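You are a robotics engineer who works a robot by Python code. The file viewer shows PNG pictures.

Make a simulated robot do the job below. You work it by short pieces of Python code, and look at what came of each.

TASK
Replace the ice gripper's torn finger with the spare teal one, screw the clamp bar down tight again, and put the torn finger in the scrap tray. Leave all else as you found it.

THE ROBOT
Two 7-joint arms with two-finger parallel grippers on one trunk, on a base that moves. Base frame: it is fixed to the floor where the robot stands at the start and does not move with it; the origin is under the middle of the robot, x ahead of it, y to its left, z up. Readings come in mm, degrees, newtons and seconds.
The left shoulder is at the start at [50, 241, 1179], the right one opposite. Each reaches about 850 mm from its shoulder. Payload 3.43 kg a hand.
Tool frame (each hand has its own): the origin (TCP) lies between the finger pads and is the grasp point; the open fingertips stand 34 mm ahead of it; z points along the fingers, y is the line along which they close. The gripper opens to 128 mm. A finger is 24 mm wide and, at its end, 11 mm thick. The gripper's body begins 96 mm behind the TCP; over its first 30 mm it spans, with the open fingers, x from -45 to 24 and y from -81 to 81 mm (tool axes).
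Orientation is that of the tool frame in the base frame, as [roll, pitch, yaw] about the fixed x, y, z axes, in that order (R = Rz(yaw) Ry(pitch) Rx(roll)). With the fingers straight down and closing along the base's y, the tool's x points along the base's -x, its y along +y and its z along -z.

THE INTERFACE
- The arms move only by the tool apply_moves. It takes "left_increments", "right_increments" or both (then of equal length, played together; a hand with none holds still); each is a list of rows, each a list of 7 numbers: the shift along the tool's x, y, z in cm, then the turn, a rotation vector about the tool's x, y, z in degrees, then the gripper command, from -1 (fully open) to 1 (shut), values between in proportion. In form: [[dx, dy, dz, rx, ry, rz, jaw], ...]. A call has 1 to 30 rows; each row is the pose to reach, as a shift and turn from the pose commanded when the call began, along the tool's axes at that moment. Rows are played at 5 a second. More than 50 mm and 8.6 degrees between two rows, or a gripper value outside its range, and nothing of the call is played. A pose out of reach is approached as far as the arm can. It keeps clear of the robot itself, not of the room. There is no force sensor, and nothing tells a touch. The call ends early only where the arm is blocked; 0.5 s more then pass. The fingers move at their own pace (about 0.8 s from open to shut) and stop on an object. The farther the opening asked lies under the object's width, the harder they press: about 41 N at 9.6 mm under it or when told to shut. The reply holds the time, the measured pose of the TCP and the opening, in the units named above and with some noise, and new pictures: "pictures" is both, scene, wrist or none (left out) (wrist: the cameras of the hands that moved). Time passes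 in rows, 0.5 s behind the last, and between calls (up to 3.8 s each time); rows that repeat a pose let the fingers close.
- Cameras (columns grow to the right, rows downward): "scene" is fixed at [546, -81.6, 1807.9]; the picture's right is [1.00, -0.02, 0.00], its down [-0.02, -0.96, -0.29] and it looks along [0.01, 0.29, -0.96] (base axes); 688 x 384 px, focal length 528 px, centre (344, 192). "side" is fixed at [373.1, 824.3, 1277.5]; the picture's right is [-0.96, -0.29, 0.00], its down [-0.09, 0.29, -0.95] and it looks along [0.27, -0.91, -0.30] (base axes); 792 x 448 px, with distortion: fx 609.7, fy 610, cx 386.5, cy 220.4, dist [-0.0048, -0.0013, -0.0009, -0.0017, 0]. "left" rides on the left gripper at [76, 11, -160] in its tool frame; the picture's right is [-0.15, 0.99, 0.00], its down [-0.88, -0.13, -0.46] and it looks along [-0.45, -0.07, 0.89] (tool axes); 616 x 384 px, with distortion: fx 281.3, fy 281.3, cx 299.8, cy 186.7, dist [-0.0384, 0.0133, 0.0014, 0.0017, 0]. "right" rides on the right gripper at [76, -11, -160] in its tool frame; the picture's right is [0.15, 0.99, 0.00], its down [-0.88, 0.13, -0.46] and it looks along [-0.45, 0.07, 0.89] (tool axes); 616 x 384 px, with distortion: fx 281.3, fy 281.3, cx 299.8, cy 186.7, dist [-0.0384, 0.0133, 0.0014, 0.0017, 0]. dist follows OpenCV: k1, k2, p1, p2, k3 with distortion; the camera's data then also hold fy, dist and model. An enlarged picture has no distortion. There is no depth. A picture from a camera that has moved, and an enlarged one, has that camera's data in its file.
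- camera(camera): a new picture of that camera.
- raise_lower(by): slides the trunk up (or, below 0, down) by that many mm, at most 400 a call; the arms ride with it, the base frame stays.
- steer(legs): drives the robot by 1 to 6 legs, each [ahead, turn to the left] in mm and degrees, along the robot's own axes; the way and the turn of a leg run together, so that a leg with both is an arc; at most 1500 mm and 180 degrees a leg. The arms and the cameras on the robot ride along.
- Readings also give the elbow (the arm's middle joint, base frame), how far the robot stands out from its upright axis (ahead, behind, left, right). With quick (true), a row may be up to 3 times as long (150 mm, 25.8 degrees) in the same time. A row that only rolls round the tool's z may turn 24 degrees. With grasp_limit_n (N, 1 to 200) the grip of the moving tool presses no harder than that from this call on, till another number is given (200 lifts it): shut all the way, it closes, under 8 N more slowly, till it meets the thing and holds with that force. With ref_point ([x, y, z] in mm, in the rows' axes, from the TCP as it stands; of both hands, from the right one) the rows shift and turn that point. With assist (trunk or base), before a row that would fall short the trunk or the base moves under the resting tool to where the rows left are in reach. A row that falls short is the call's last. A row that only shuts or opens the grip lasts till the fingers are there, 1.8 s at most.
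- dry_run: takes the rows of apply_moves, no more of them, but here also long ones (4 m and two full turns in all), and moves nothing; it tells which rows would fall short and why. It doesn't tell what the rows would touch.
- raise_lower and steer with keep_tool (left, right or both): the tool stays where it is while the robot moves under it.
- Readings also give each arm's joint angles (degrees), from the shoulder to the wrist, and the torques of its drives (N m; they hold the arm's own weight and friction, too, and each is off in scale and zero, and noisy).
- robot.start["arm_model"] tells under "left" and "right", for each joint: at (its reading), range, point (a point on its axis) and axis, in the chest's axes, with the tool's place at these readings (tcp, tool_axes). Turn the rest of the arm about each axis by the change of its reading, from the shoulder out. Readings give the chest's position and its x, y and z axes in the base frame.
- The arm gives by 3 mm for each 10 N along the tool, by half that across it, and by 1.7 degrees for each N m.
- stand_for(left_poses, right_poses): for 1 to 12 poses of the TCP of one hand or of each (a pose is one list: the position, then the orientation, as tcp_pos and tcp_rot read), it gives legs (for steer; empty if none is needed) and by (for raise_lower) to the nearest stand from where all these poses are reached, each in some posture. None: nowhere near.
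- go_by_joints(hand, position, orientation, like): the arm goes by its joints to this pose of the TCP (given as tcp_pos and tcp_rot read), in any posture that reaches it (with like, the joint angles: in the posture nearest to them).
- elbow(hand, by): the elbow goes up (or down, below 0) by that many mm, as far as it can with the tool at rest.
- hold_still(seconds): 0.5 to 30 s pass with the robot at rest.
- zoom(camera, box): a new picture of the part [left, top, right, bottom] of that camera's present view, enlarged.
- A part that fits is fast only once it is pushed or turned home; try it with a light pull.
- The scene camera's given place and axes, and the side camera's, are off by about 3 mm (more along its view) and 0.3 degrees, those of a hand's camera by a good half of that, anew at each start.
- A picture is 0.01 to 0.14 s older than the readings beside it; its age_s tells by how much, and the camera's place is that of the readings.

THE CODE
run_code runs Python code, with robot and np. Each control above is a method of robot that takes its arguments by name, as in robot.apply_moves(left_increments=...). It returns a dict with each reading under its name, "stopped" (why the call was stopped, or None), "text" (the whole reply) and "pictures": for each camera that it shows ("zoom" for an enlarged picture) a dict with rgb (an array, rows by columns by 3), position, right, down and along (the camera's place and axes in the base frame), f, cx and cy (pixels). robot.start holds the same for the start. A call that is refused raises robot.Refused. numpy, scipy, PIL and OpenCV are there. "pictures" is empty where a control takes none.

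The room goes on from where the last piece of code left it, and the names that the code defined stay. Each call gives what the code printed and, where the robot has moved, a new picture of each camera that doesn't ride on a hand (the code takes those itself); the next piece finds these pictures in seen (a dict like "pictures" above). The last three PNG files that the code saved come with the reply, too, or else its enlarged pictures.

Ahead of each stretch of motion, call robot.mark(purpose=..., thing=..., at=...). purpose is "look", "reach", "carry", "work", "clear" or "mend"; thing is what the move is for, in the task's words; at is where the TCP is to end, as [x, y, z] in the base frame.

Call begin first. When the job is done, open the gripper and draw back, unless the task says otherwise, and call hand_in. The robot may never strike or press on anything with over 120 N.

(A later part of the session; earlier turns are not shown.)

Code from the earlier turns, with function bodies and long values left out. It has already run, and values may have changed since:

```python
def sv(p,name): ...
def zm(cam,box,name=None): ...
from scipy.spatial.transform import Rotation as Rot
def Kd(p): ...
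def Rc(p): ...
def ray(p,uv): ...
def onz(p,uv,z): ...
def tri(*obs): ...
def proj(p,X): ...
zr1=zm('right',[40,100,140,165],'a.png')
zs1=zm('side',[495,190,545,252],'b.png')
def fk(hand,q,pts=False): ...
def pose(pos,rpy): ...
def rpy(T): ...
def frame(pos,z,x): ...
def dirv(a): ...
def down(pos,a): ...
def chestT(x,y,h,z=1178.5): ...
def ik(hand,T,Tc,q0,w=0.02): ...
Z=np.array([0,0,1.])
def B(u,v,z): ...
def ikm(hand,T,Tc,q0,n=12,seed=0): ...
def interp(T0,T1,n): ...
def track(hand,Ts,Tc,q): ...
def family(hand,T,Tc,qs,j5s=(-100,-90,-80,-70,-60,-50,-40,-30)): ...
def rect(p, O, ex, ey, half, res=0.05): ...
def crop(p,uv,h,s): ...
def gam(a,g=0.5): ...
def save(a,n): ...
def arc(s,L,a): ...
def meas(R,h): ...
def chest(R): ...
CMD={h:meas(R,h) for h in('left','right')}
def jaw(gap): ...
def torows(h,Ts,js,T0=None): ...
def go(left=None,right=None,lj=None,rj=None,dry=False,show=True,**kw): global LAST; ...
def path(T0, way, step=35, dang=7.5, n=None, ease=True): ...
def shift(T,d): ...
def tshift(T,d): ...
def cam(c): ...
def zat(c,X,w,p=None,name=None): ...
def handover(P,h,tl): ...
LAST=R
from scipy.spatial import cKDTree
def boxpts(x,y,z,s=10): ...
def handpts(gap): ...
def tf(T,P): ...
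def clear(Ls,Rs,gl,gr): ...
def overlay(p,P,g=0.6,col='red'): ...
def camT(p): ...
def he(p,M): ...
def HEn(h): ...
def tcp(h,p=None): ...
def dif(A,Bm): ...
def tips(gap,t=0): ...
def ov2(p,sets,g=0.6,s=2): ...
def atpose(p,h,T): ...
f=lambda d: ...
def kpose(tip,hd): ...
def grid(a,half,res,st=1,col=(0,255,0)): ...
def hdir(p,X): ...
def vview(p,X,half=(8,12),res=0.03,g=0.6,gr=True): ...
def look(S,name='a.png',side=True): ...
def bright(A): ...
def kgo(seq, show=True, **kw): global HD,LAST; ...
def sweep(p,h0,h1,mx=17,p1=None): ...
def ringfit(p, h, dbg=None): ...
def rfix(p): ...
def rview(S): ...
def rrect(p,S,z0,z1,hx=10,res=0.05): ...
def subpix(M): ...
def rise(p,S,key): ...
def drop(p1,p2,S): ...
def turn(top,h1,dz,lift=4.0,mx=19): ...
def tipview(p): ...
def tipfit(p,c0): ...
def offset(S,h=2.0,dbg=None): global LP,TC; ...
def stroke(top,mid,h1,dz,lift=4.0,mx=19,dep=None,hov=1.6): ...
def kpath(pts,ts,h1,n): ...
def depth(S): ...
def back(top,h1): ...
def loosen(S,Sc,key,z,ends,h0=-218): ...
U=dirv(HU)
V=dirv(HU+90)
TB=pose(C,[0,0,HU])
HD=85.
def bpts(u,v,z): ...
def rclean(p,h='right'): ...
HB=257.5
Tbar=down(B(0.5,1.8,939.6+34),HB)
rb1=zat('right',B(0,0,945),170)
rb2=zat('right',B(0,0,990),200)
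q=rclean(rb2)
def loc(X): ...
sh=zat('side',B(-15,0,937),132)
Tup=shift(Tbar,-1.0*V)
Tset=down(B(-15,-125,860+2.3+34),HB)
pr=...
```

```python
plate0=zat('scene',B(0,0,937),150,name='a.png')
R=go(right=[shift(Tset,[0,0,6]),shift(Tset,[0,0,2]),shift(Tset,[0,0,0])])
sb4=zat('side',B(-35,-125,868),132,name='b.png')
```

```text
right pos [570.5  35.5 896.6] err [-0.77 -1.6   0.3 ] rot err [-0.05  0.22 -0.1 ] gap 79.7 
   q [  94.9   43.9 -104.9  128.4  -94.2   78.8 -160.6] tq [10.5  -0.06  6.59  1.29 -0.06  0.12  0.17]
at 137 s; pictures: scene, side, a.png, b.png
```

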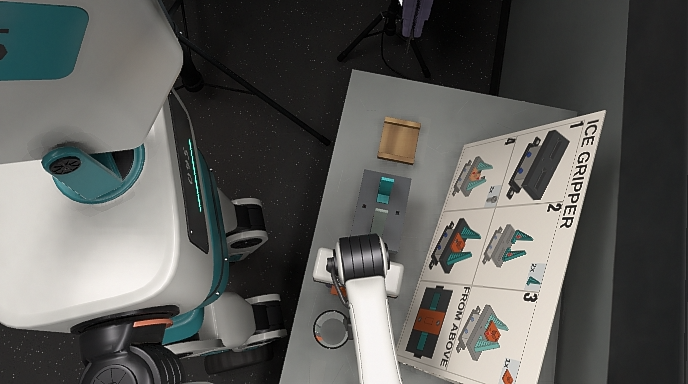

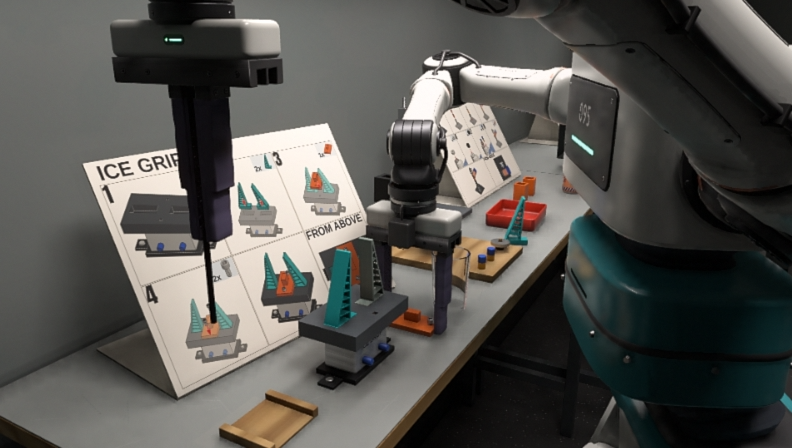

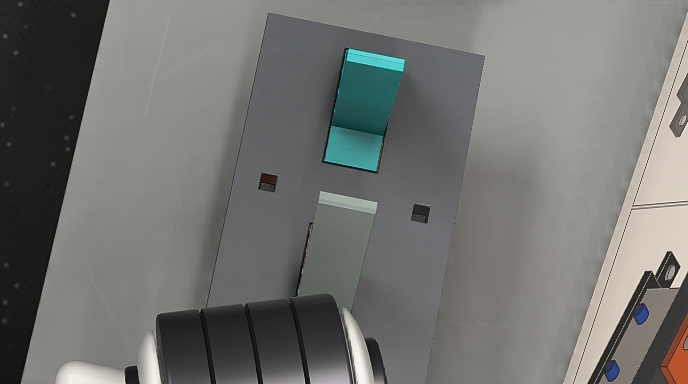

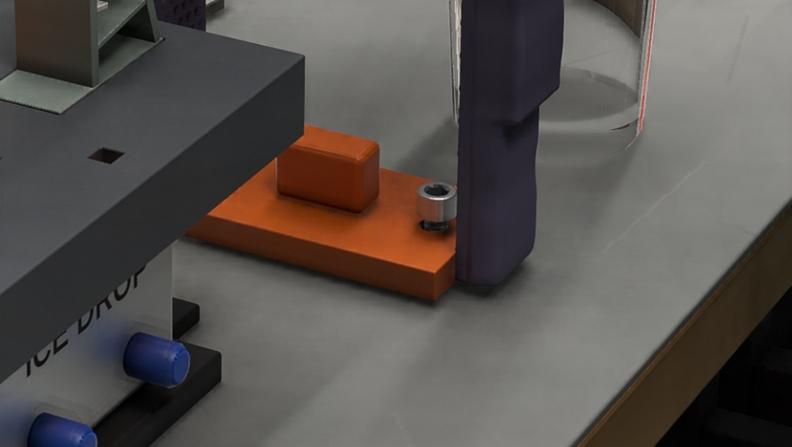

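```python
robot.mark(purpose='clear',thing='clamp bar',at=shift(Tset,[0,0,40])[:3,3].tolist())
R=go(right=[Tset,shift(Tset,[0,0,8]),shift(Tset,[0,0,34])],rj=jaw(90))
Tf=down(B(0.3,-31,986+34),HB)
robot.mark(purpose='reach',thing='torn finger',at=Tf[:3,3].tolist())
pr=path(CMD['right'],[down(B(-10,-112,990),HB),down(B(0,-72,1020),HB),Tf],step=24);print(len(pr))
R=go(right=pr,rj=np.interp(np.arange(len(pr)),[0,4],[jaw(80),jaw(36)]).tolist())
rf0=zat('right',B(0,-40,960),200,name='a.png'); sf0=zat('side',B(-10,-60,940),260,name='b.png')
```

```text
right pos [570.3  38.7 930.6] err [-0.97  1.6   0.3 ] rot err [ 0.02  0.1  -0.1 ] gap 89.4 
   q [  98.4   44.5 -101.3  129.1  -88.6   82.  -161.2] tq [10.43  0.62  6.13  0.74 -0.02  0.12  0.1 ]
7
right pos [ 608.4  126.7 1019. ] err [ 1.23  1.38 -1.  ] rot err [-0.16 -0.27 -0.2 ] gap 41.7 
   q [ 106.8   27.   -94.2  109.2  -75.    88.7 -163.6] tq [12.23  1.18  6.66 -0.29 -0.15  0.1   0.19]
at 141 s; pictures: scene, side, a.png, b.png
```

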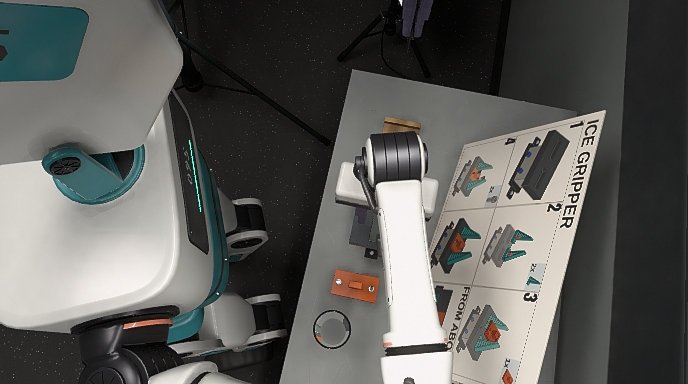

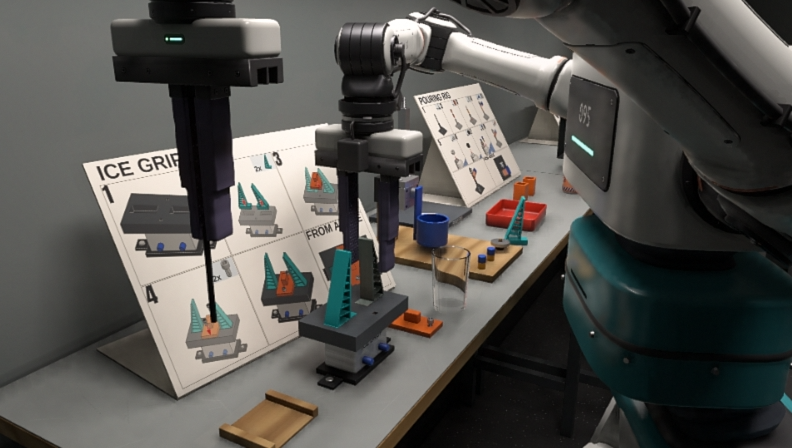

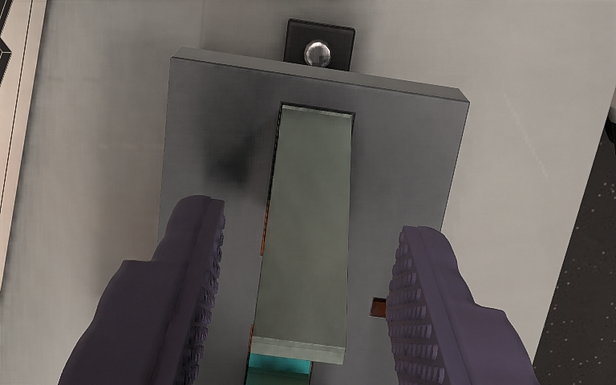

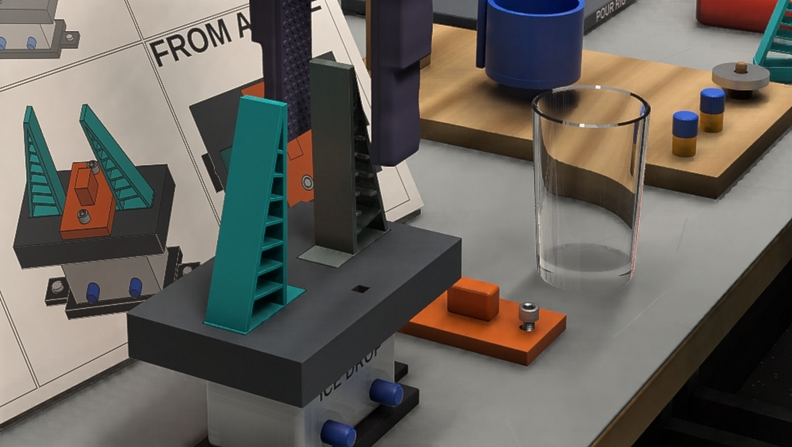

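```python
R=go(right=[Tf,Tf],rj=[jaw(24),1],grasp_limit_n=25)
rf1=zat('right',B(0,-45,950),150); sf1=zat('side',B(0,-30,970),180)
robot.mark(purpose='carry',thing='torn finger to the scrap tray',at=[470,-533,960])
R=go(right=[shift(Tf,[0,0,3]),shift(Tf,[0,0,10]),shift(Tf,[0,0,22]),shift(Tf,[0,0,42]),shift(Tf,[0,0,62]-6*V)])
rf2=zat('right',B(0,-45,950),150)
save(np.vstack([rf1['rgb'],rf2['rgb']]),'a.png')
print('tray corners',[onz(zs1,uv,884).round(0) for uv in[(150,168),(497,215),(589,101),(265,64)]],tri((zr1,(95,72)),(zs1,(497,215))))
zt_=zat('side',[470,-533,880],150,name='b.png')
```

```text
right pos [ 607.3  126.2 1018.8] err [ 0.13  0.88 -1.2 ] rot err [-0.14 -0.17 -0.2 ] gap 19.1 
   q [ 106.7   27.2  -94.2  109.2  -75.    88.6 -163.7] tq [12.32  0.8   6.81 -0.15 -0.02  0.07  0.15]
right pos [ 606.9  119.6 1081.7] err [ 1.07  0.13 -0.3 ] rot err [-0.04 -0.2  -0.2 ] gap 18.9 
   q [ 111.7   27.6  -88.8  106.1  -68.5   95.3 -165.3] tq [12.04  0.31  6.57 -1.21 -0.07  0.16  0.15]
tray corners [array([ 536., -492.,  884.]), array([ 429., -473.,  884.]), array([ 408., -610.,  884.]), array([ 515., -625.,  884.])] (array([ 425.71, -421.34,  899.21]), [1.17, 1.17])
at 143 s; pictures: scene, side, a.png, b.png
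```

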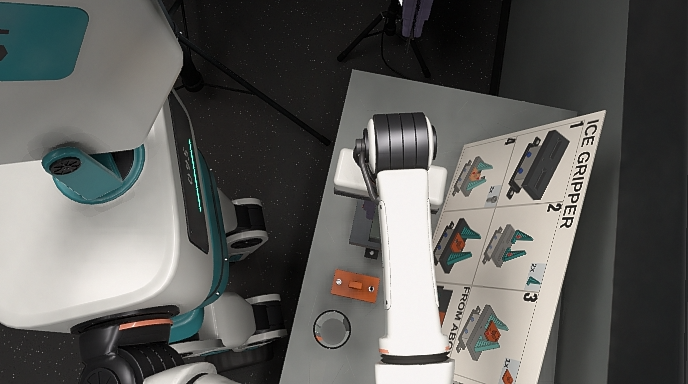

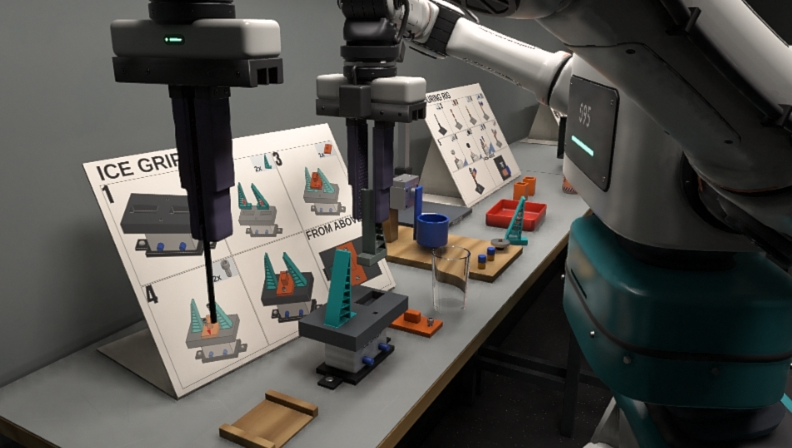

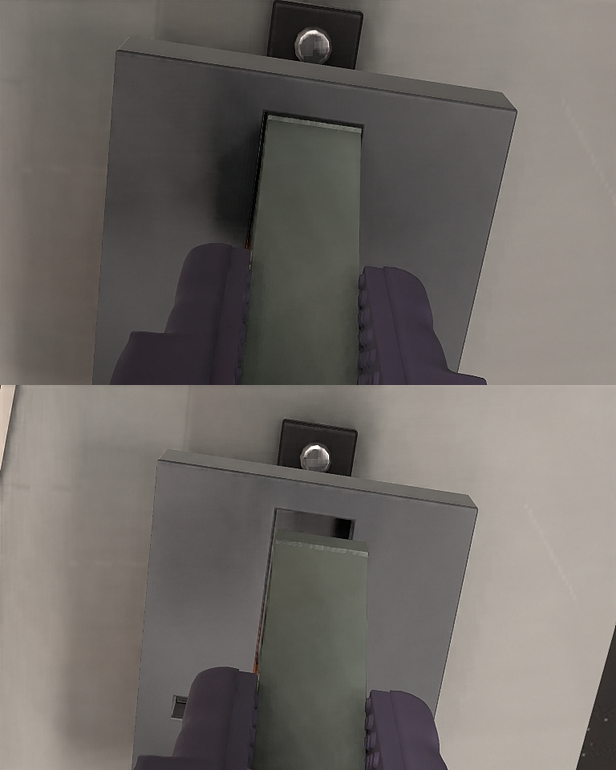

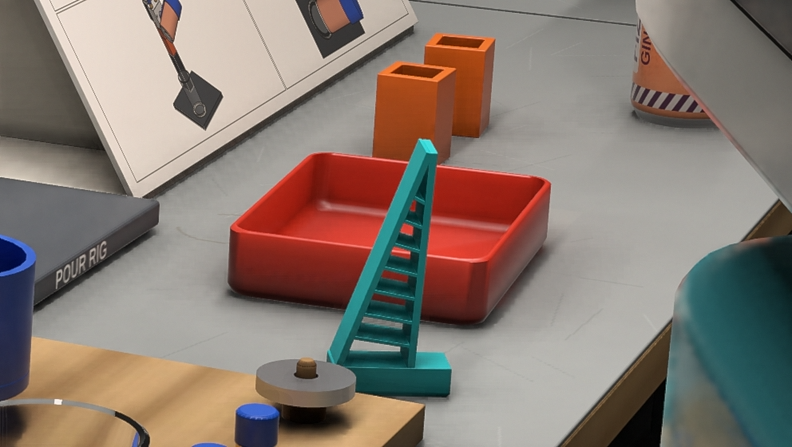

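```python
TRAY=np.array([470,-537,0.])
SPo=np.array([436.3,-371.5,0.]);SPh=11.8   # middle of the spare's toe edge, heading to its heel
SPg=SPo+dirv(SPh)*18.7
Tsp=down(SPg+Z*(862+(1020-925.5)),SPh)
w=[down([575,-20,1095],205),down([545,-170,1095],145),down([500,-340,1095],90),down(TRAY+[0,10,1060],45),down(TRAY+[0,0,962],40)]
bk=[down(TRAY+[0,0,1040],40),down(SPg+[0,-40,1040],15),Tsp,shift(Tsp,[0,0,130]),down([510,-290,1095],70),down([545,-170,1095],145),down([575,-20,1095],205),shift(Tf,[0,0,60]),Tf]
def unw(Ts):
    return Ts
go(right=w,dry=True);
go(right=w+bk,dry=True);
Tc=chest(LAST)
q=np.array(LAST['right_joint angles'])
for T in w+bk:
    f=family('right',T,Tc,[95,70,-90,120,-80,90,-100],(-90,-75,-60))
    print(T[:3,3].round(0),*[(a.round(0),round(b)) for a,b,c in f])
```

```text
right hand would fall short: row 3, 4, 5 (row 3: joint 6 at its end (1 is at the shoulder); short by 161.0 mm and 50.0 degrees; another posture of the arm reaches the last pose; with assist the robot looks for a place from which the rows are in reach)
right hand would fall short: row 3, 4, 5, 6, 7, 8, 9, 10, 11, 12, 13 (row 3: joint 6 at its end (1 is at the shoulder); short by 161.0 mm and 50.0 degrees; another posture of the arm reaches the last pose; with assist the robot looks for a place from which the rows are in reach)
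[ 575.  -20. 1095.] (array([  69.,   31.,  -29.,  125.,  -75.,  140., -102.]), -25) (array([ 59.,  -0.,  -7., 125., -60., 174., -69.]), -59)
[ 545. -170. 1095.] (array([ 13., 101.,  18., 132., -60., 104., -86.]), 11)
[ 500. -340. 1095.] (array([ 32.,  52.,  47., 122., -90., 176., -53.]), -61) (array([  37.,   49.,   46.,  122.,  -75., -180.,  -35.]), -65) (array([  37.,   49.,   46.,  122.,  -60., -180.,  -21.]), -65)
[ 470. -527. 1060.] (array([ 90., 124., -68.,  90., -90., 112., -66.]), 3) (array([ 66., 130., -65.,  90., -75.,  96., -68.]), 17) (array([ 47., 136., -66.,  90., -60.,  82., -74.]), 11)
[ 470. -537.  962.] (array([ 90., 127., -86.,  92., -90.,  94., -63.]), 20) (array([ 65., 128., -82.,  92., -75.,  78., -65.]), 19) (array([ 44., 131., -79.,  92., -60.,  65., -71.]), 16)
[ 470. -537. 1040.] (array([ 89., 124., -72.,  89., -90., 108., -63.]), 7) (array([ 66., 129., -69.,  89., -75.,  92., -65.]), 18) (array([ 46., 135., -69.,  89., -60.,  79., -71.]), 12)
[ 455. -408. 1040.] (array([119., 128., -80., 119., -90., 127., -13.]), -12) (array([ 78., 137., -67., 119., -75.,  98., -17.]), 10) (array([ 49., 147., -65., 119., -60.,  74., -27.]), 0)
[ 455. -368.  956.] (array([ 97., 136., -89., 130., -90.,  98.,  -6.]), 11) (array([ 55., 141., -76., 130., -75.,  65., -10.]), 6) (array([ 30., 147., -72., 130., -60.,  46., -20.]), 0)
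[ 455. -368. 1086.] (array([-143.,  132., -123.,  123.,  -90., -170.,   22.]), -77) (array([-154.,  128., -120.,  123.,  -75., -178.,   33.]), -88) (array([-155.,  127., -119.,  123.,  -60., -179.,   48.]), -89)
[ 510. -290. 1095.] (array([-146.,  128., -142.,  127.,  -60.,  168.,    2.]), -80)
[ 545. -170. 1095.] (array([ 13., 101.,  18., 132., -60., 104., -86.]), 11)
[ 575.  -20. 1095.] (array([  69.,   31.,  -29.,  125.,  -75.,  140., -102.]), -25) (array([ 59.,  -0.,  -7., 125., -60., 174., -69.]), -59)
[ 607.  125. 1080.] (array([  81.,   16.,  -53.,  105.,  -90.,  126., -159.]), -11) (array([ 101.,   25.,  -77.,  105.,  -75.,  104., -163.]), 9) (array([ 124.,   25., -103.,  105.,  -60.,   85., -171.]), 1)
[ 607.  125. 1020.] (array([  83.,   23.,  -67.,  109.,  -90.,  111., -161.]), 4) (array([ 106.,   27.,  -93.,  109.,  -75.,   89., -164.]), 8) (array([ 127.,   22., -117.,  109.,  -60.,   71., -172.]), 0)
at 143 s; pictures: scene, side
```

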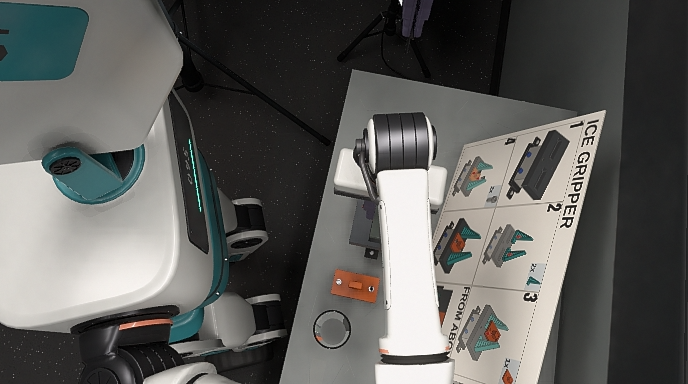

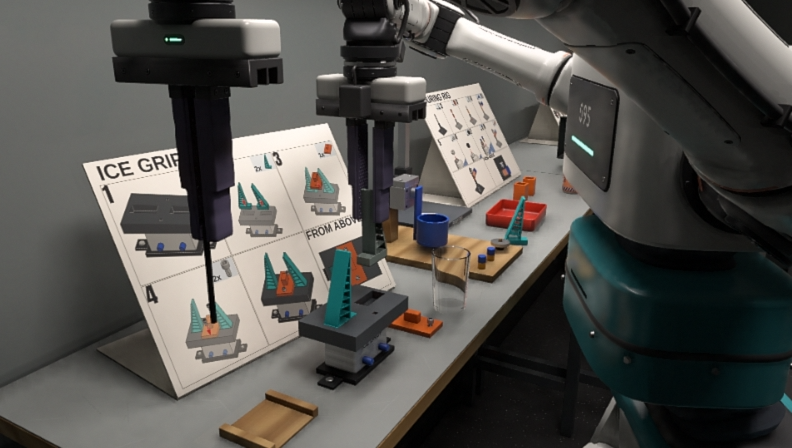

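```python
def drive(legs):
    global LAST,HD
    r=robot.steer(legs=legs);print(r['robot x, y, heading'],r['stopped'])
    for h in('left','right'):
        M=meas(r,h);M2=tcp(h);T=down((M[:3,3]+M2[:3,3])/2+[0,0,0.6],np.degrees(np.arctan2(M[1,0],M[0,0])));CMD[h]=T;print(h,T[:3,3],np.degrees(np.arctan2(M[1,0],M[0,0])))
    HD=float(np.degrees(np.arctan2(CMD['left'][1,0],CMD['left'][0,0])));LAST=r;return r
R=drive([[0,-33]])
w=[down([515,-250,1080],160),down([485,-420,1070],90),down(TRAY+[0,5,1030],45),down(TRAY+[0,0,985],40)]
bk=[down(TRAY+[0,0,1040],40),down(SPg+[0,-40,1040],15),Tsp,shift(Tsp,[0,0,110]),down([500,-260,1080],110),down([548,-96,1082],224.5)]
go(right=w+bk,dry=True);
```

```text
[213.4, 112.9, -20.3] None
left [ 739.28  109.91 1142.24] 52.3
right [ 547.11  -93.15 1080.06] -135.2
right hand would fall short: row 4, 9, 10 (row 4: joint 7 at its end (1 is at the shoulder); short by 31.0 mm and 242.0 degrees; another posture of the arm reaches the last pose; with assist the robot looks for a place from which the rows are in reach)
at 145 s; pictures: scene, side
```

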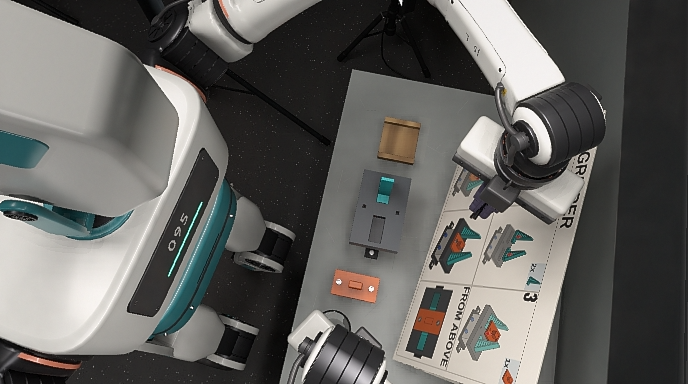

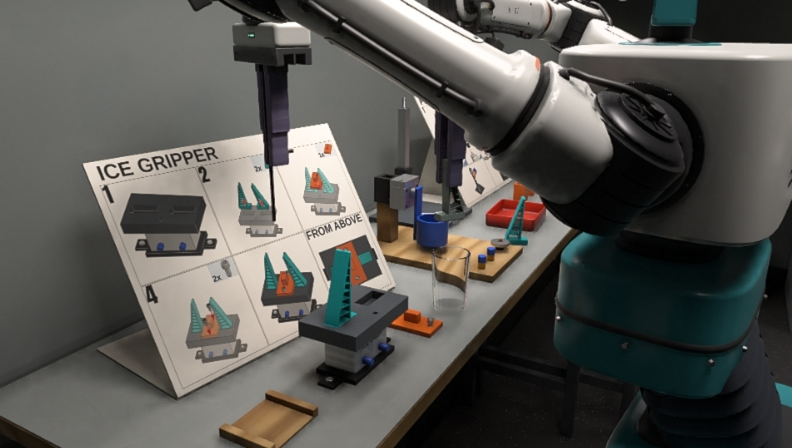

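```python
def torows(h,Ts,js,T0=None):
    T0=CMD[h] if T0 is None else T0; rows=[];prev=np.zeros(3)
    if np.isscalar(js): js=[js]*len(Ts)
    for T,j in zip(Ts,js):
        D=np.linalg.inv(T0)@T;rv=Rot.from_matrix(D[:3,:3]).as_rotvec(degrees=True);n=np.linalg.norm(rv)
        if n>1e-6: rv=min((rv*(1+360*k/n) for k in(-1,0,1)),key=lambda x:np.linalg.norm(x-prev))
        prev=rv;rows.append([float(x) for x in np.r_[D[:3,3]/10,rv,j]])
    return rows
go(right=w+bk,dry=True);
plate1=zat('scene',B(0,0,937),160)
save(grid(gam(rect(plate1,B(0,0,937.3),U,V,(50,75),0.125),.7),(50,75),0.125,5),'a.png')
pr=path(CMD['right'],w,dang=8.3,step=40);print(len(pr))
fp=np.vstack([handpts(19),boxpts((-19,27),(-10,10),(34,95),8)])
ENV2=cKDTree(np.vstack([boxpts((495,565),(-78,-8),(860,953)),boxpts((555,720),(-310,-220),(860,1010)),boxpts((660,720),(-500,-400),(860,1130)),boxpts((430,482),(-385,-350),(860,961))]))
print([round(ENV2.query(tf(T,fp))[0].min()) for T in pr])
```

```text
every row is in reach
31
[32, 36, 42, 50, 60, 56, 43, 27, 14, 15, 16, 19, 23, 27, 32, 26, 20, 19, 17, 16, 20, 35, 53, 71, 87, 100, 105, 97, 89, 79, 72]
at 145 s; pictures: scene, side, a.png
```

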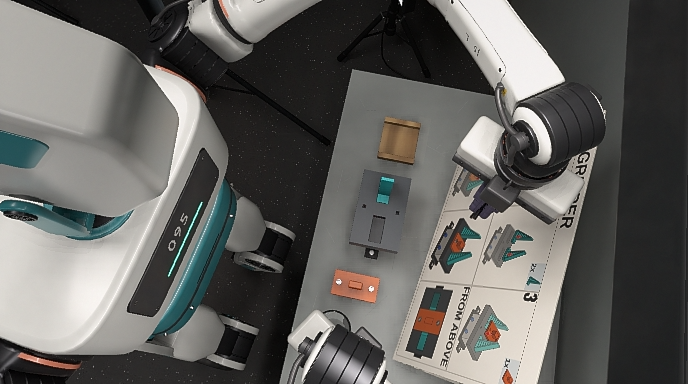

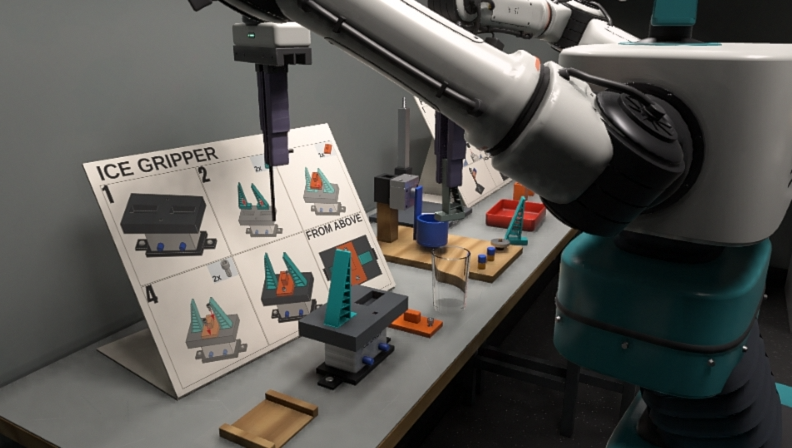

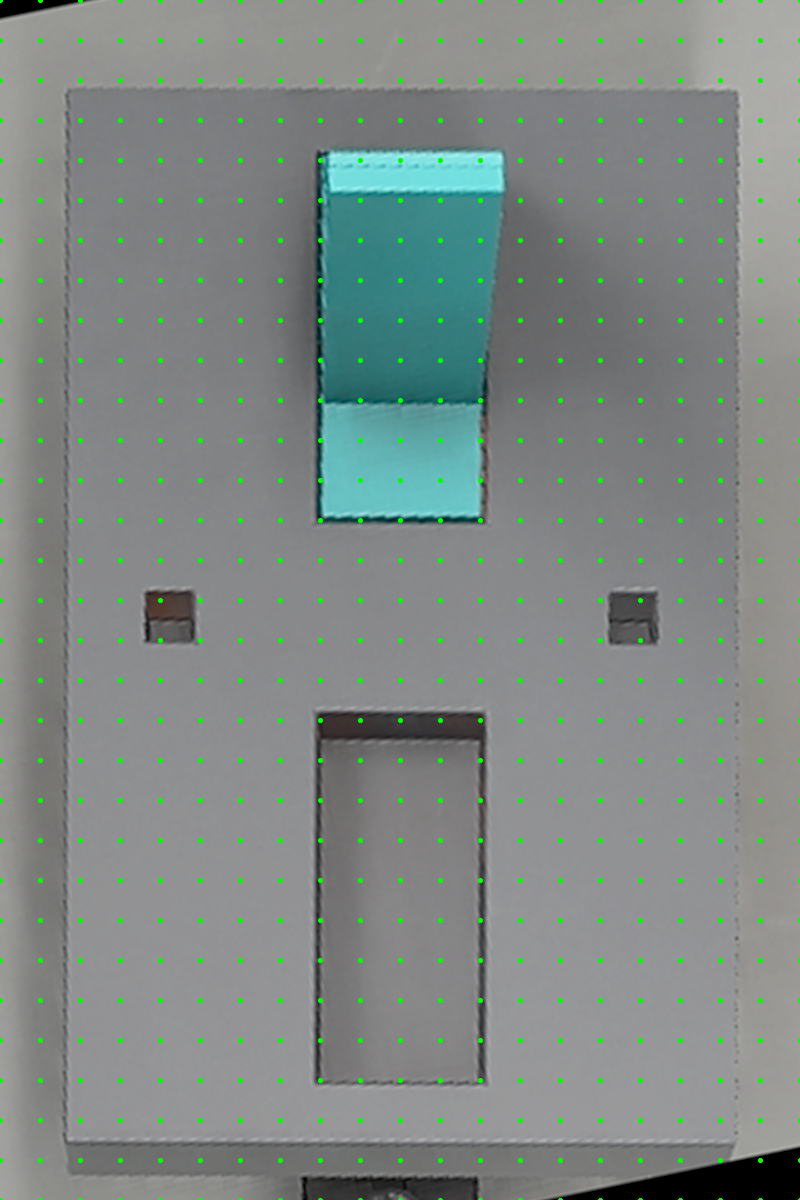

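```python
w=[down([498,-245,1095],160),down([478,-420,1090],90),down(TRAY+[0,5,1040],48),down(TRAY+[0,0,992],42)]
pr=path(CMD['right'],w,dang=8.3,step=42,ease=False);print(len(pr))
print([round(ENV2.query(tf(T,fp))[0].min()) for T in pr])
r=go(right=pr,dry=True)
if 'every row' in r['text'] and len(pr)<=30:
    R=go(right=pr)
    rt=cam('right');sv(rt,'a.png');st_=zat('side',[470,-533,900],160,name='b.png')
    rt2=zat('right',[470,-533,880],300,name='c.png')
```

```text
23
[38, 51, 67, 49, 34, 30, 33, 36, 39, 42, 45, 39, 38, 37, 36, 35, 37, 49, 69, 91, 110, 97, 75]
every row is in reach
right pos [ 470.7 -536.   992. ] err [0.7 1.  0. ] rot err [-0.22 -0.06 -0.2 ] gap 18.9 
   q [ 110.7   70.4 -108.7   76.6  -83.7   92.4  -56.9] tq [11.01 -3.13  7.18  0.57 -0.08  0.12  0.13]
at 151 s; pictures: scene, side, a.png, b.png, c.png
```

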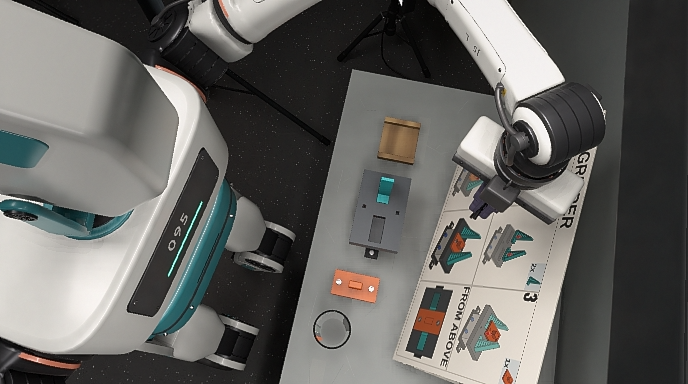

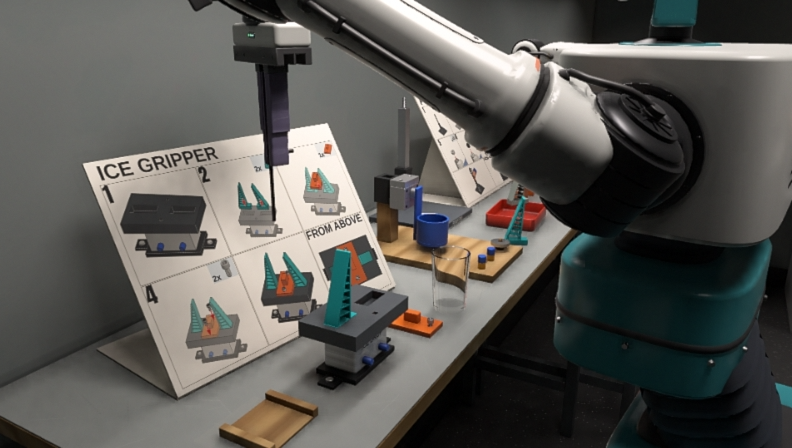

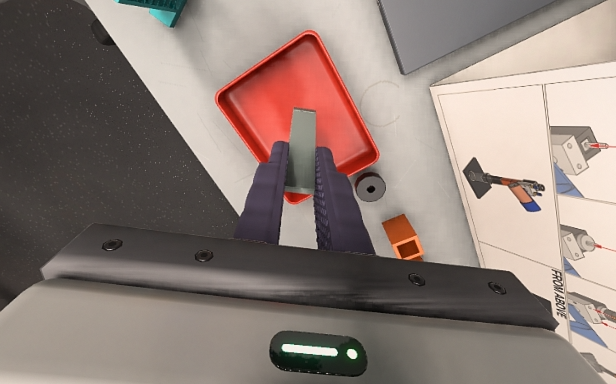

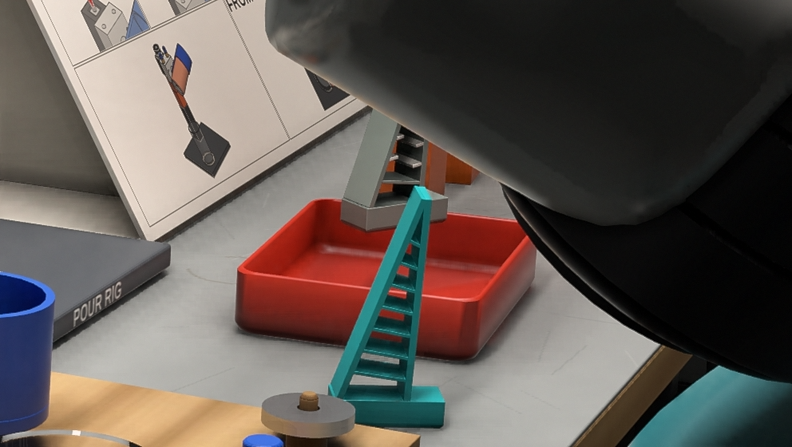

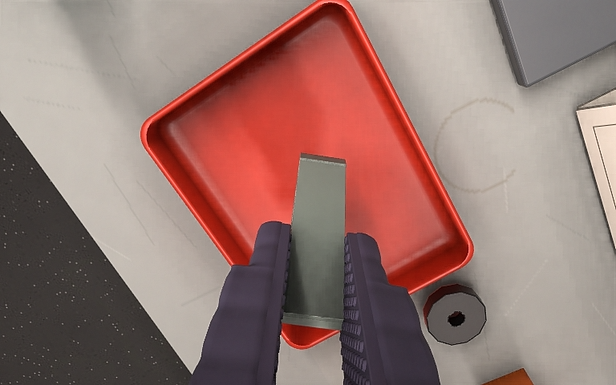

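```python
q=rclean(rt2);cs=np.array([onz(q,uv,888) for uv in[(141,132),(335,-5),(475,255),(300,351)]]);print(cs,cs.mean(0))
ctr=cs.mean(0);ctr[2]=0
Tt=down(ctr-dirv(40)*4+Z*956.6,40)
R=go(right=path(CMD['right'],[shift(Tt,[0,0,10])],n=2)+[shift(Tt,[0,0,4]),shift(Tt,[0,0,1]),Tt])
st1=zat('side',[470,-533,890],140,name='a.png')
```

```text
[[ 431.96 -462.02  888.  ]
 [ 532.75 -475.51  888.  ]
 [ 516.23 -608.07  888.  ]
 [ 413.32 -595.11  888.  ]] [ 473.56 -535.18  888.  ]
right pos [ 468.7 -538.2  956.6] err [-1.8  -0.45  0.  ] rot err [-0.06  0.08 -0.1 ] gap 18.9 
   q [ 106.6   70.8 -109.4   76.9  -84.1   87.6  -55.2] tq [10.23 -2.62  7.17  0.54  0.    0.02  0.14]
at 152 s; pictures: scene, side, a.png
```

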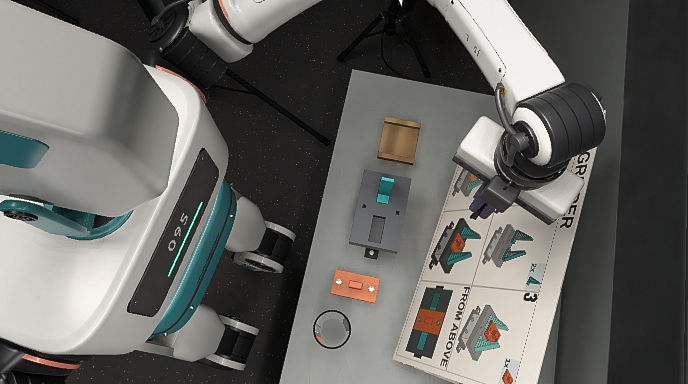

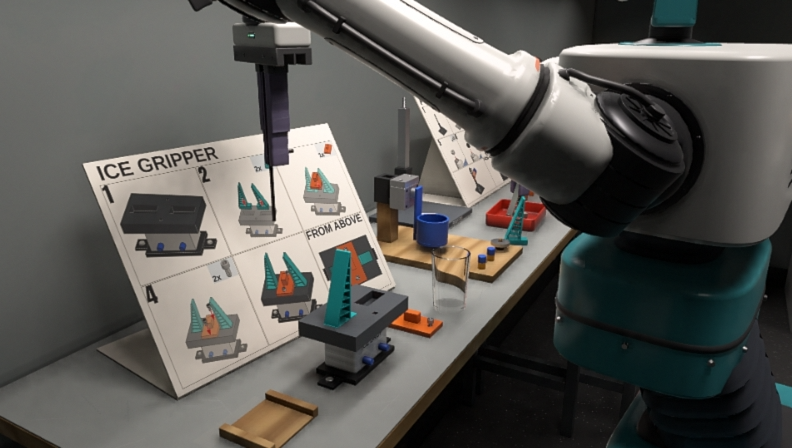

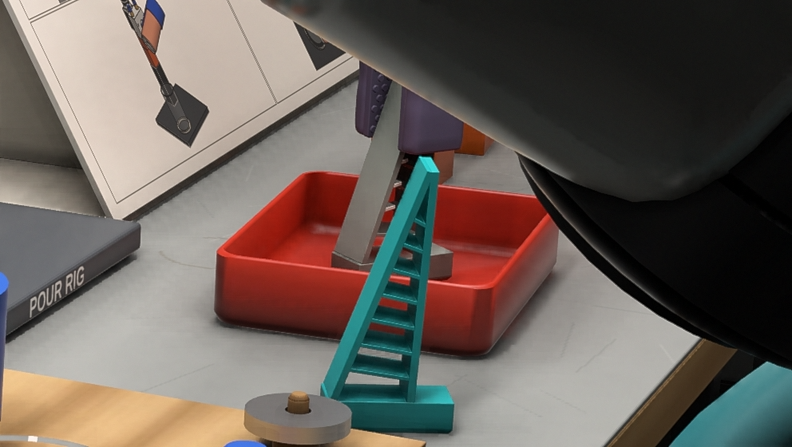

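```python
robot.mark(purpose='clear',thing='torn finger',at=shift(Tt,[0,0,55])[:3,3].tolist())
R=go(right=[Tt,shift(Tt,[0,0,12]),shift(Tt,[0,0,36]),shift(Tt,[0,0,58])],rj=jaw(42),show=False)
Tsp=down(SPg+Z*(860.5+94.7),SPh)
robot.mark(purpose='reach',thing='spare teal finger',at=Tsp[:3,3].tolist())
R=go(right=path(CMD['right'],[down(SPg+[4,-70,1026],20),shift(Tsp,[0,0,52])],step=28))
rs0=zat('right',SPg+Z*900,170,name='a.png');st2=zat('side',[465,-430,910],150,name='b.png')
q=rclean(rs0)
save(np.hstack([grid(gam(rect(q,SPg+Z*z,dirv(SPh),dirv(SPh+90),(35,20),0.08),.7),(35,20),0.08,5) for z in(872.5,959.5)]),'c.png')
```

```text
right pos [ 454.5 -367.5 1008.5] err [-0.1   0.18  1.3 ] rot err [-0.25 -0.26  0.1 ] gap 42.0 
   q [ 114.8   74.5 -106.5  113.   -81.4   94.2    5.6] tq [ 8.01 -2.64  7.    0.11  0.04 -0.03  0.11]
at 155 s; pictures: scene, side, a.png, b.png, c.png
```

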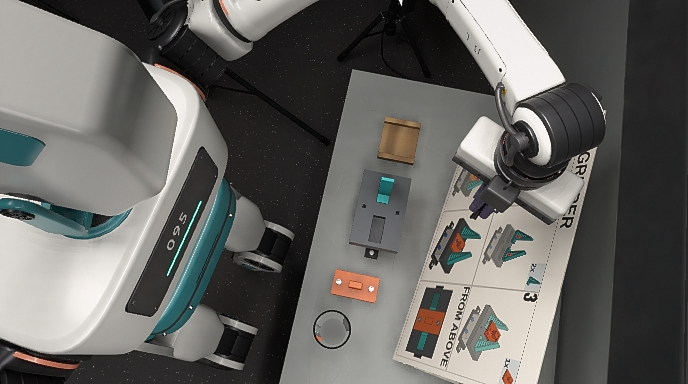

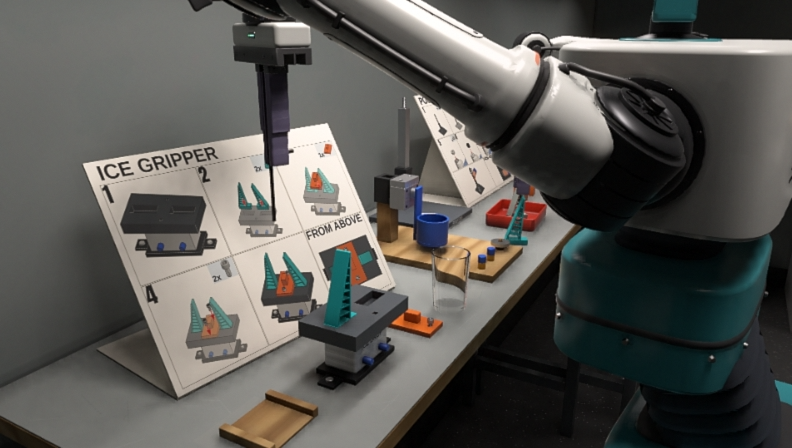

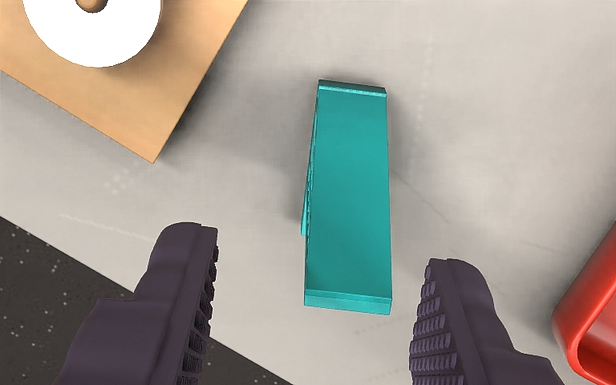

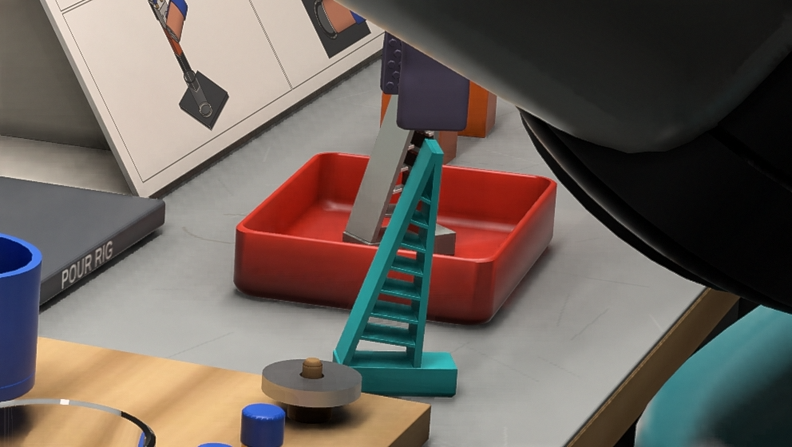

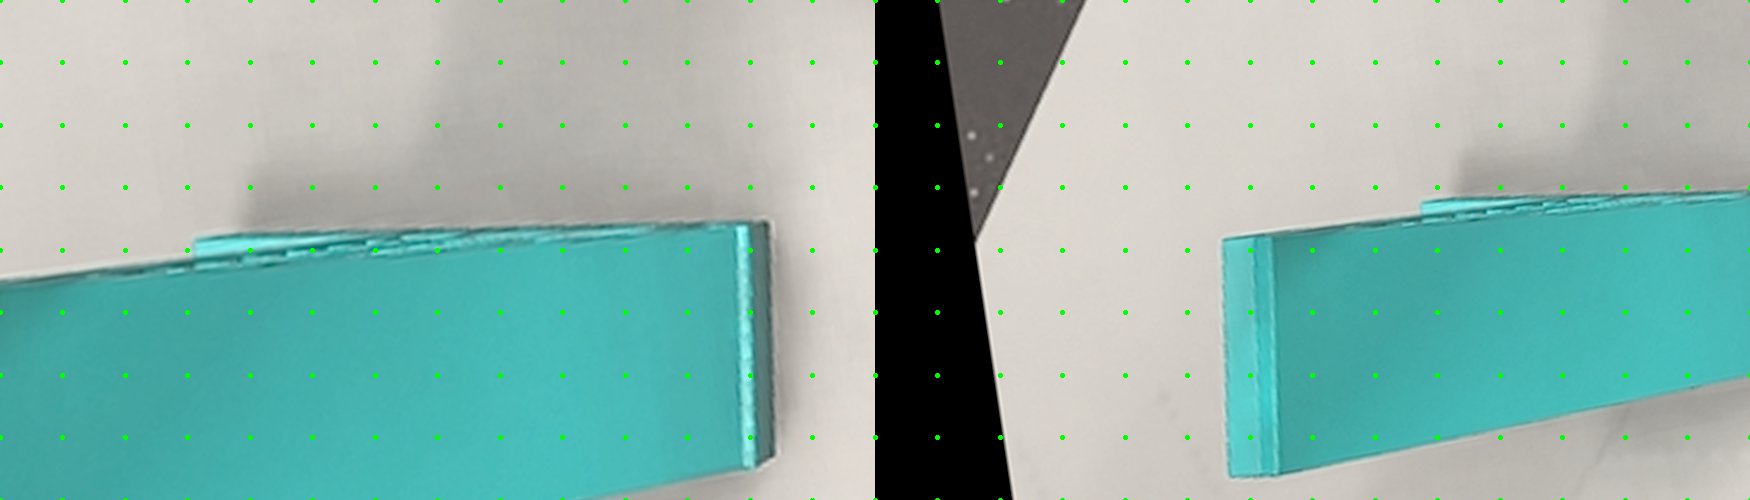

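```python
Tsp=down(SPg-1.0*dirv(SPh)-7.8*dirv(SPh+90)+Z*(860.5+94.7),SPh+1.6)
R=go(right=[shift(Tsp,[0,0,40]),shift(Tsp,[0,0,20]),shift(Tsp,[0,0,5]),Tsp,Tsp,Tsp],rj=[jaw(40),jaw(36),jaw(30),jaw(26),jaw(25),1],grasp_limit_n=30)
def inhand(p): return atpose(p,'right',np.eye(4))
def zh(w=150,X=(15,0,70)):
    p=cam('right');return zat('right',tf(tcp('right',p),np.array(X,float)),w,p)
rs1=zh()
robot.mark(purpose='carry',thing='spare teal finger',at=Tf[:3,3].tolist())
R=go(right=[shift(Tsp,[0,0,z]) for z in(4,18,45,80)])
rs2=zh()
save(np.vstack([grid(gam(rect(inhand(p),[15,0,82.7],[1,0,0],[0,1,0],(25,15),0.05),.7),(25,15),0.05,5)[50:550] for p in(rf1,rs1,rs2)]),'a.png')
st3=zat('side',Tsp[:3,3]+Z*20,132,name='b.png')
```

```text
right pos [ 455.4 -375.2  955.5] err [0.18 0.32 0.3 ] rot err [-0.22  0.05  0.  ] gap 19.0 
   q [ 108.4   75.2 -108.9  112.6  -86.3   87.2    2.8] tq [ 8.61 -1.95  6.99  0.79 -0.02  0.04  0.16]
right pos [ 454.6 -376.  1037.5] err [-0.62 -0.48  2.3 ] rot err [-0.22  0.05  0.  ] gap 19.0 
   q [ 114.9   73.6 -101.7  109.7  -79.5   99.2    2.4] tq [ 8.61 -3.25  7.05  0.22 -0.08  0.08  0.19]
at 159 s; pictures: scene, side, a.png, b.png
```

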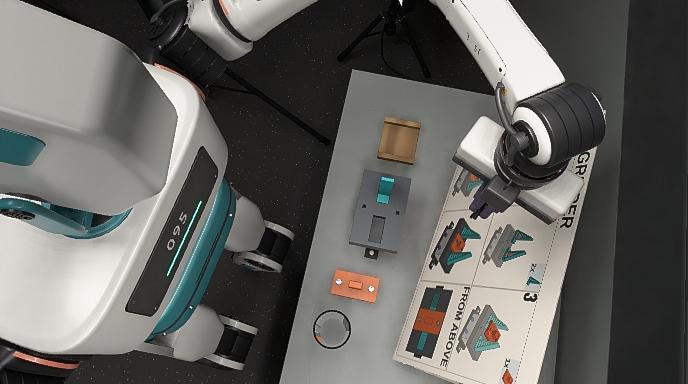

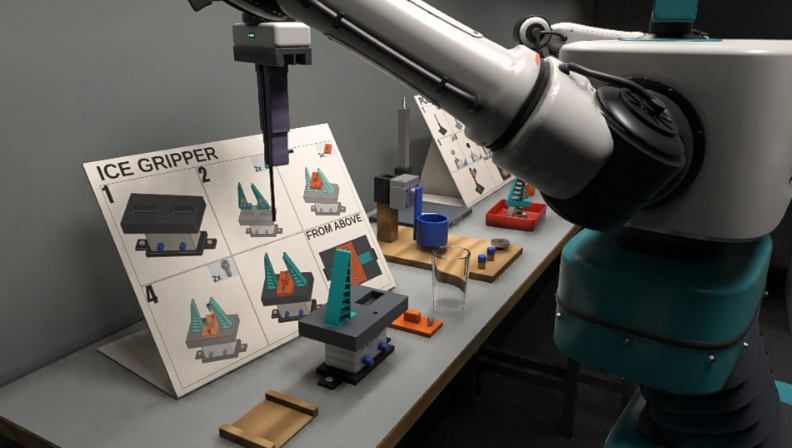

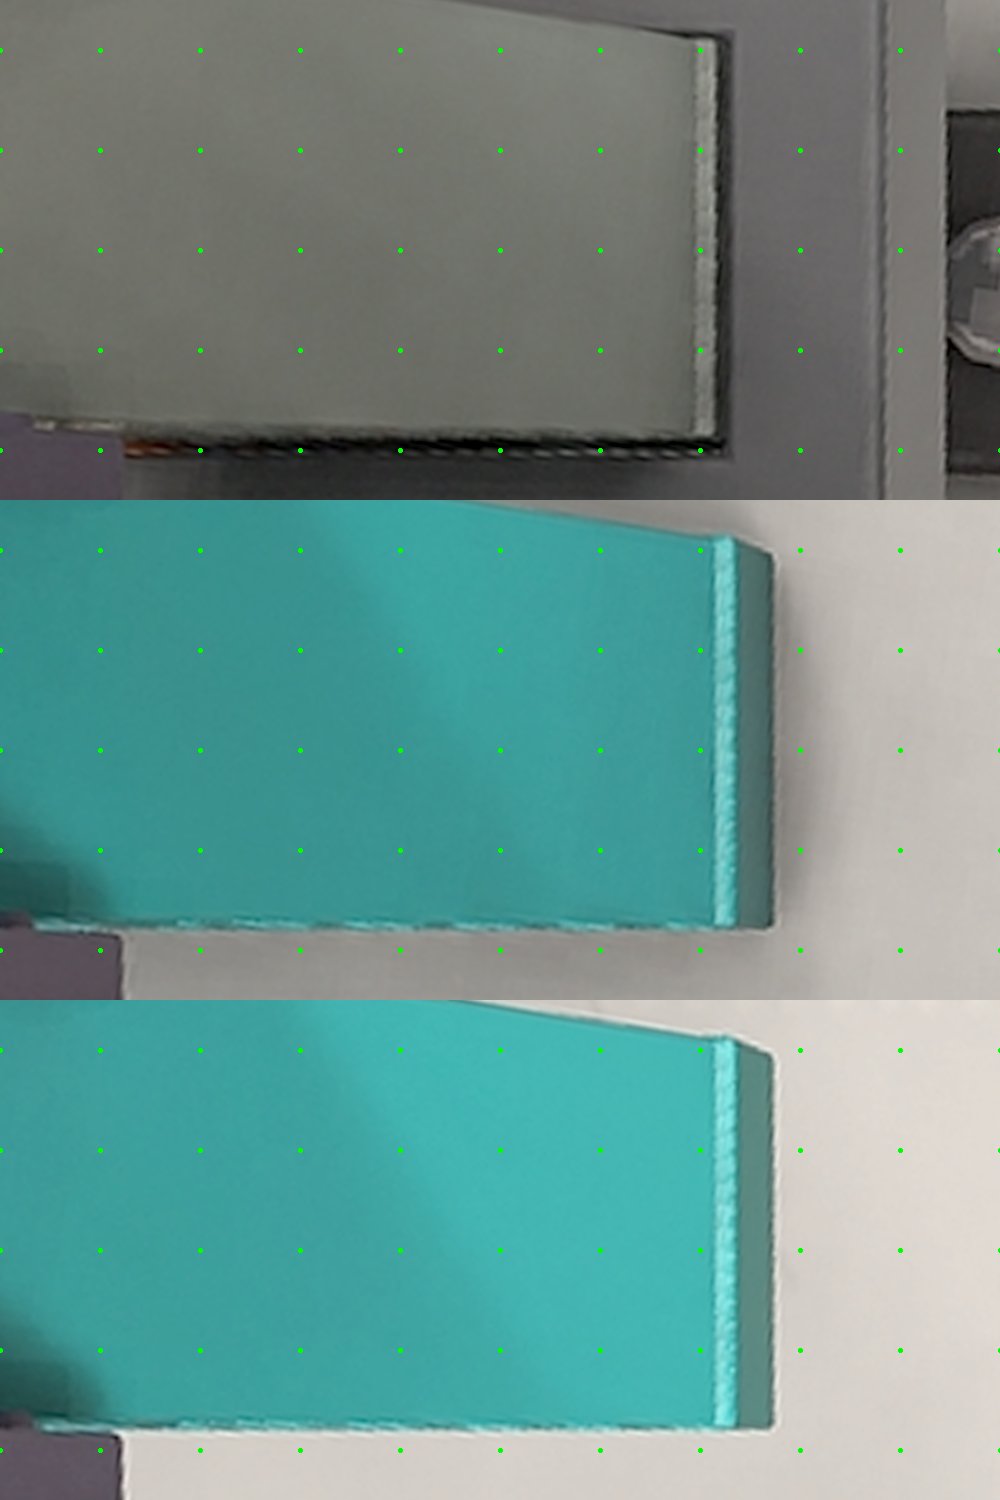

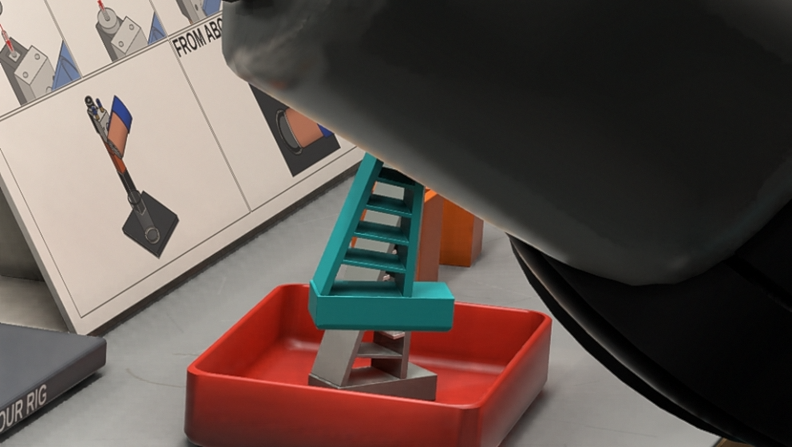

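```python
w=[down([468,-335,1085],60),down([500,-235,1095],135),down([548,-96,1085],224.6)]
pr=path(CMD['right'],w,dang=8.3,step=42,ease=False);print(len(pr))
ENV2=cKDTree(np.vstack([boxpts((495,565),(-78,-8),(860,953)),boxpts((555,720),(-310,-220),(860,1010)),boxpts((660,720),(-500,-400),(860,1130))]))
print([round(ENV2.query(tf(T,fp))[0].min()) for T in pr])
r=go(right=pr,dry=True)
if 'every row' in r['text'] and len(pr)<=30:
    R=go(right=pr)
    if not R['stopped']: R=drive([[0,32.6]])
    rs3=zh(200)
    sv(rs3,'a.png')
```

```text
26
[87, 83, 76, 71, 67, 65, 65, 65, 66, 62, 56, 50, 45, 40, 34, 30, 27, 29, 30, 38, 51, 65, 59, 49, 41, 37]
every row is in reach
right pos [ 548.5  -97.3 1086.6] err [ 0.5 -1.3  1.6] rot err [ 0.21 -0.36 -0.  ] gap 19.0 
   q [ 107.5   28.   -83.8  105.9  -71.1   99.1 -164.7] tq [11.84  1.02  7.13 -0.3  -0.07 -0.04  0.19]
[210.0, 115.6, 11.7] None
left [ 660.7   390.88 1142.13] 84.4
right [ 608.85  114.2  1085.08] -103.50000000000003
at 167 s; pictures: scene, side, a.png
```

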